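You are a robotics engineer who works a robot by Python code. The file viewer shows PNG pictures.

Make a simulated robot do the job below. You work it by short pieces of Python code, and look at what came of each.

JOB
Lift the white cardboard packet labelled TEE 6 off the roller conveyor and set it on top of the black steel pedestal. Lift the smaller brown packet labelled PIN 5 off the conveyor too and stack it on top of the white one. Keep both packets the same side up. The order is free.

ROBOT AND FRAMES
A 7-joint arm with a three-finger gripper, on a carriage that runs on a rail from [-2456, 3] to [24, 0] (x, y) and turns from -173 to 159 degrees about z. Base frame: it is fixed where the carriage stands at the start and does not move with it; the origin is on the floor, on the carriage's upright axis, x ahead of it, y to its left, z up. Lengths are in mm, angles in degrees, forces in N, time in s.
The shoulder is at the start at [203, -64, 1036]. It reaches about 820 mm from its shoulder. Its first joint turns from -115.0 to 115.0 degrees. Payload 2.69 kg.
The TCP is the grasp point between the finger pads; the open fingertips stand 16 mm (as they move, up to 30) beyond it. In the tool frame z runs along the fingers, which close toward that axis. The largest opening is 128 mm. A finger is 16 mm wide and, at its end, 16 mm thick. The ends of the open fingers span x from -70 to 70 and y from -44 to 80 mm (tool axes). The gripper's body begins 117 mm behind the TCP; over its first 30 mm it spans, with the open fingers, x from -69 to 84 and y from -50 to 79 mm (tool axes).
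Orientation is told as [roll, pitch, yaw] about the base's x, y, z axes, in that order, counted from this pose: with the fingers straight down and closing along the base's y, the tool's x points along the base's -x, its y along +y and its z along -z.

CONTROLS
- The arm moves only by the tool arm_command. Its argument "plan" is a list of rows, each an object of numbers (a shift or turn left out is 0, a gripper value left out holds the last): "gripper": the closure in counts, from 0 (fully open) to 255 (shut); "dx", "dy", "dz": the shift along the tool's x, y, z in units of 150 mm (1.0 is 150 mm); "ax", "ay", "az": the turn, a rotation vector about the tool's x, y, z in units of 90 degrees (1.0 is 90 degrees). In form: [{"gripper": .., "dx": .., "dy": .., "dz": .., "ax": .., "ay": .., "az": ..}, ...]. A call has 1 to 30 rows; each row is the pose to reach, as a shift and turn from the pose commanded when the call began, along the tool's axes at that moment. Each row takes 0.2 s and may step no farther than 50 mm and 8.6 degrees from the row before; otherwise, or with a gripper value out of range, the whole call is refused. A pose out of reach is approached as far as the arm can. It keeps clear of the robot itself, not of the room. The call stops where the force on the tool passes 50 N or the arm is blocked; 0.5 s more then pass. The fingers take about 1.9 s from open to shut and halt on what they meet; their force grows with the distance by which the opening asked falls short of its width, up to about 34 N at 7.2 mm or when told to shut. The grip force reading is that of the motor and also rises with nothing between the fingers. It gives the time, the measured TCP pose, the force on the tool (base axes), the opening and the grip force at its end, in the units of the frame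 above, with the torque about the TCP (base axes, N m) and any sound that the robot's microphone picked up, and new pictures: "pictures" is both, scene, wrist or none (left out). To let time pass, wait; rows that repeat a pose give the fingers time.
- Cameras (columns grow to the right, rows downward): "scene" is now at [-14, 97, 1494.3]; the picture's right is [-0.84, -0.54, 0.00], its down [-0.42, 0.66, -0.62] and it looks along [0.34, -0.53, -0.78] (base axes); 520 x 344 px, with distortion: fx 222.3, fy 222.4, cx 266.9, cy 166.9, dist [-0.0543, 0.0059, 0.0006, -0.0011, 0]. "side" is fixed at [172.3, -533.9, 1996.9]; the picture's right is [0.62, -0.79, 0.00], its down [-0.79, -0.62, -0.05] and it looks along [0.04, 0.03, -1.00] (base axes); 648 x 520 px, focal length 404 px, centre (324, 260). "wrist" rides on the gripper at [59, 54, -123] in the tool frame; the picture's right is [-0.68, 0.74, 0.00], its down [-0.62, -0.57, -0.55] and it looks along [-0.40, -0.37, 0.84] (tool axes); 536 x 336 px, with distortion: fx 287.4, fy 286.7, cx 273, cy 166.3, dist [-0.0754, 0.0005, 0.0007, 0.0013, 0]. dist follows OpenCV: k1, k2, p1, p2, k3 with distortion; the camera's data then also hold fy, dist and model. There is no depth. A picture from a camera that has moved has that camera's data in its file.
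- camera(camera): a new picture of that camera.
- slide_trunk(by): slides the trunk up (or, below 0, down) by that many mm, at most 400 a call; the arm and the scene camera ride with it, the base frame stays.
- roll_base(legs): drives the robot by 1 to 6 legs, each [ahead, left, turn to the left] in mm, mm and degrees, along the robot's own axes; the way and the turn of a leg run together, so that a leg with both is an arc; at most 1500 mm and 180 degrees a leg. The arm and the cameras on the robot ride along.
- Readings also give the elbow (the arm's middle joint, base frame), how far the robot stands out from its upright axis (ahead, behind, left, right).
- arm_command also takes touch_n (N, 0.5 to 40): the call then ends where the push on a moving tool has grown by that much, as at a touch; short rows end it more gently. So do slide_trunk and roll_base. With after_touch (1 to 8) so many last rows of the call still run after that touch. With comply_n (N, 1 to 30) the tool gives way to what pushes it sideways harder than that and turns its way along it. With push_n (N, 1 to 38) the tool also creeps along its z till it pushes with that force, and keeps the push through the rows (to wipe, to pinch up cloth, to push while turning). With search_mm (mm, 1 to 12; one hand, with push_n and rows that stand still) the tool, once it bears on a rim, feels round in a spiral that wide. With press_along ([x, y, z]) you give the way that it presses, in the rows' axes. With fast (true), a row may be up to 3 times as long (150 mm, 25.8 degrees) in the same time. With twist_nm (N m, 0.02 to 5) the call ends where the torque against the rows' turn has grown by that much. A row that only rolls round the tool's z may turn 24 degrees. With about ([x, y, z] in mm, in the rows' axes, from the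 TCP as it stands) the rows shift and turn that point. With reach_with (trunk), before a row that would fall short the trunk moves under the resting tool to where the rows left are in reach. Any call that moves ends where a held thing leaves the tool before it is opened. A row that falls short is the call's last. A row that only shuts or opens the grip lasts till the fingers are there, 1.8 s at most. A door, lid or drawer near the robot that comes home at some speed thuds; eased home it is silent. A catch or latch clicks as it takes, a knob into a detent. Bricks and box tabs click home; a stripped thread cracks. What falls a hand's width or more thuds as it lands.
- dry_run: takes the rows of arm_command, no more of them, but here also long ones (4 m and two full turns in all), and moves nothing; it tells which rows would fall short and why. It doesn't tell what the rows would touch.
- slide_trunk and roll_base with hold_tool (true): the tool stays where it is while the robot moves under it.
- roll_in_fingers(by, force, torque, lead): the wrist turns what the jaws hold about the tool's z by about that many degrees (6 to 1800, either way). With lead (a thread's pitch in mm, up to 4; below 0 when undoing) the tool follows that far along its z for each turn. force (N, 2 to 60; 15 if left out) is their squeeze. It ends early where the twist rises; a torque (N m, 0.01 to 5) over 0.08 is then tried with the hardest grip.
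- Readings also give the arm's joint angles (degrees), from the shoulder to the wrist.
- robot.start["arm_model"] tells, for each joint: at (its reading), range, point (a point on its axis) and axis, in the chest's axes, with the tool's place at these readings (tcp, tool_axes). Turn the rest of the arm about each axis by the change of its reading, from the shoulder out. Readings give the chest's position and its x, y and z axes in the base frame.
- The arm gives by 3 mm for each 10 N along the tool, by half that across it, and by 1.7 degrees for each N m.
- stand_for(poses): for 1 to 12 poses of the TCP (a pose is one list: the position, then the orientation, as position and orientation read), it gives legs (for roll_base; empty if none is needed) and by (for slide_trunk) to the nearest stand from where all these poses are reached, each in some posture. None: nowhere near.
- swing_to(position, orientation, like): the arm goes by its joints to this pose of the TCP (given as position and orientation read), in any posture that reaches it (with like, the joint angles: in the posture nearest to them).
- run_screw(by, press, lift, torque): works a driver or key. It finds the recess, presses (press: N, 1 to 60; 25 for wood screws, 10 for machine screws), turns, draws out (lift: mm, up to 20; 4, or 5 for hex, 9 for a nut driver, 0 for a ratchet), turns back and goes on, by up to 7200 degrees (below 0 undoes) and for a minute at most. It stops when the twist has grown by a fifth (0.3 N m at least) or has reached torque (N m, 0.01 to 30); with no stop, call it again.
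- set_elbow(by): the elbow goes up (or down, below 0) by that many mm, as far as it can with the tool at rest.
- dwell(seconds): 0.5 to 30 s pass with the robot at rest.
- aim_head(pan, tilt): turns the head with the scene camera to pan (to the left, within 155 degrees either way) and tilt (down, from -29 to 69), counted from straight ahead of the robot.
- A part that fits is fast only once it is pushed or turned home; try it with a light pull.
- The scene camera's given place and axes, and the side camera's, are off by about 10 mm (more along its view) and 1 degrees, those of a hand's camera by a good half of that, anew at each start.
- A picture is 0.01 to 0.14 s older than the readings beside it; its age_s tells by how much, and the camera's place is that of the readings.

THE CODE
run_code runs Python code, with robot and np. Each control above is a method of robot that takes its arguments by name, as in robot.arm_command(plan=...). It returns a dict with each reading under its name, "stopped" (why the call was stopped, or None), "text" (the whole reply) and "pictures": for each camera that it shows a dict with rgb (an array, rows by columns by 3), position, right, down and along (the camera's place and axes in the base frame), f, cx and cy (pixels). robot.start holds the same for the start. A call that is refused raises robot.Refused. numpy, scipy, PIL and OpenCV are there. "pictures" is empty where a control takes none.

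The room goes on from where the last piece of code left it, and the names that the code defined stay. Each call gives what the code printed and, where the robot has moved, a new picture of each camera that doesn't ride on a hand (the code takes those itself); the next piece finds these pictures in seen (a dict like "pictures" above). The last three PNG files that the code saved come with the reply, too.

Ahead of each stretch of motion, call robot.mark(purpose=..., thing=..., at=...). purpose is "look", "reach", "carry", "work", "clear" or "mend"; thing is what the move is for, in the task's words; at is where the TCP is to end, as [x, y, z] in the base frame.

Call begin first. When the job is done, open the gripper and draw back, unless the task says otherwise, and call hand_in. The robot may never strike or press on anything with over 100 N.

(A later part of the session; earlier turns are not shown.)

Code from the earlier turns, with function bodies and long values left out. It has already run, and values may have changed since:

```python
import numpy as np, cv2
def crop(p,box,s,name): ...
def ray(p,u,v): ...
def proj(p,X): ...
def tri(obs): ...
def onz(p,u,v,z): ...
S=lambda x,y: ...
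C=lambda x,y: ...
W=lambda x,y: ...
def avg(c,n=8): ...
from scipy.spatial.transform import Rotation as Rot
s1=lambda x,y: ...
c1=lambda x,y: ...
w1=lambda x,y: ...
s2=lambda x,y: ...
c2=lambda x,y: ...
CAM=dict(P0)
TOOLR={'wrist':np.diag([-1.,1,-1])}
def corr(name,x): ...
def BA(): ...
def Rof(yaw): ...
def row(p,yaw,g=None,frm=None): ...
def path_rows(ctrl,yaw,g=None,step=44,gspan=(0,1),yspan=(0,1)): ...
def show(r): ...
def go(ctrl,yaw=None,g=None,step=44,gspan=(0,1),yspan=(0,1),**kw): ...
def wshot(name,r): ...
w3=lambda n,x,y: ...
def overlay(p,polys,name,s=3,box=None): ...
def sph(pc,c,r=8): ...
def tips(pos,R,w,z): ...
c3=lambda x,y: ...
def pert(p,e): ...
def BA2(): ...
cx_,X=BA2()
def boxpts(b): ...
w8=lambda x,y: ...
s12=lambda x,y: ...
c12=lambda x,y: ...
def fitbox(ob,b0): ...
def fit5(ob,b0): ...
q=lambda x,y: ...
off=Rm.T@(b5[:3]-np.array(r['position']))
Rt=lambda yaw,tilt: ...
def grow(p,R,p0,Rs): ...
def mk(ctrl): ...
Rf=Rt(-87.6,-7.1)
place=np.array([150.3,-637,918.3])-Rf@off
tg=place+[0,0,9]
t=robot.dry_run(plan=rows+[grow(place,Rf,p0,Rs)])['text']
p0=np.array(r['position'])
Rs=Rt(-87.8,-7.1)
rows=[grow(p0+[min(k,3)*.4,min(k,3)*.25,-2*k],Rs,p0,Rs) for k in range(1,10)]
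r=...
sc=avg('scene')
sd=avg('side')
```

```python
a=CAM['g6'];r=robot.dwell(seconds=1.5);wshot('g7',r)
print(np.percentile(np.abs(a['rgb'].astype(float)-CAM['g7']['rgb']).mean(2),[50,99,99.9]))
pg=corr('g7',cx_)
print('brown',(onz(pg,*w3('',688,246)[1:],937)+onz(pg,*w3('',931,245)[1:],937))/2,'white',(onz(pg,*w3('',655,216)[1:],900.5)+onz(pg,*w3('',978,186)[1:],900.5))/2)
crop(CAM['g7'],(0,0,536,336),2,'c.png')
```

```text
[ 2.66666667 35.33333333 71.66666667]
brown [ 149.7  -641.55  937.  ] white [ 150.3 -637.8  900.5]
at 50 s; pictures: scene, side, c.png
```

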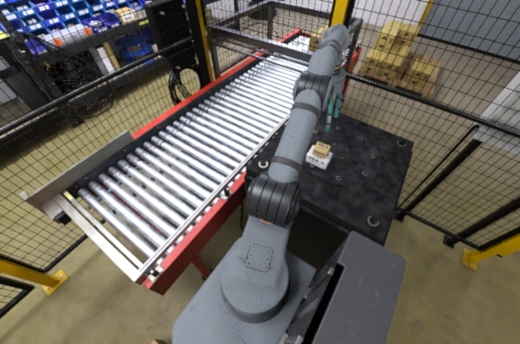

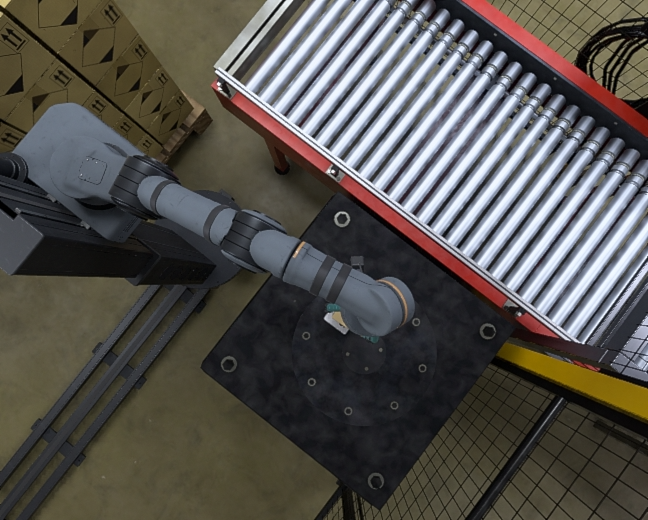

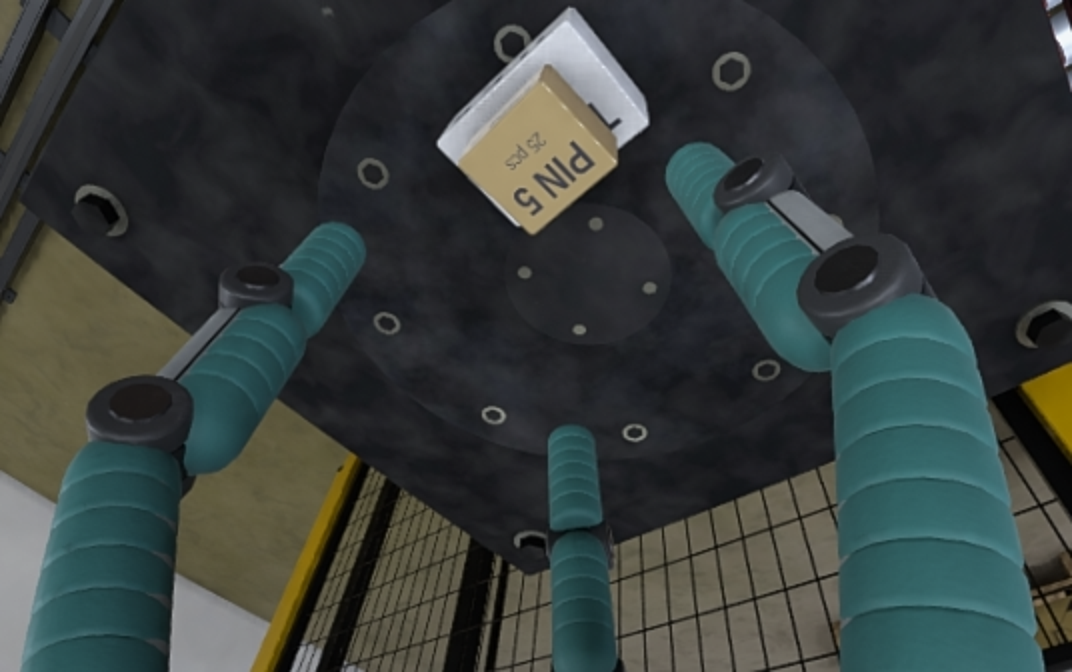

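Request:
hand_in()

```text
Handed in.
```

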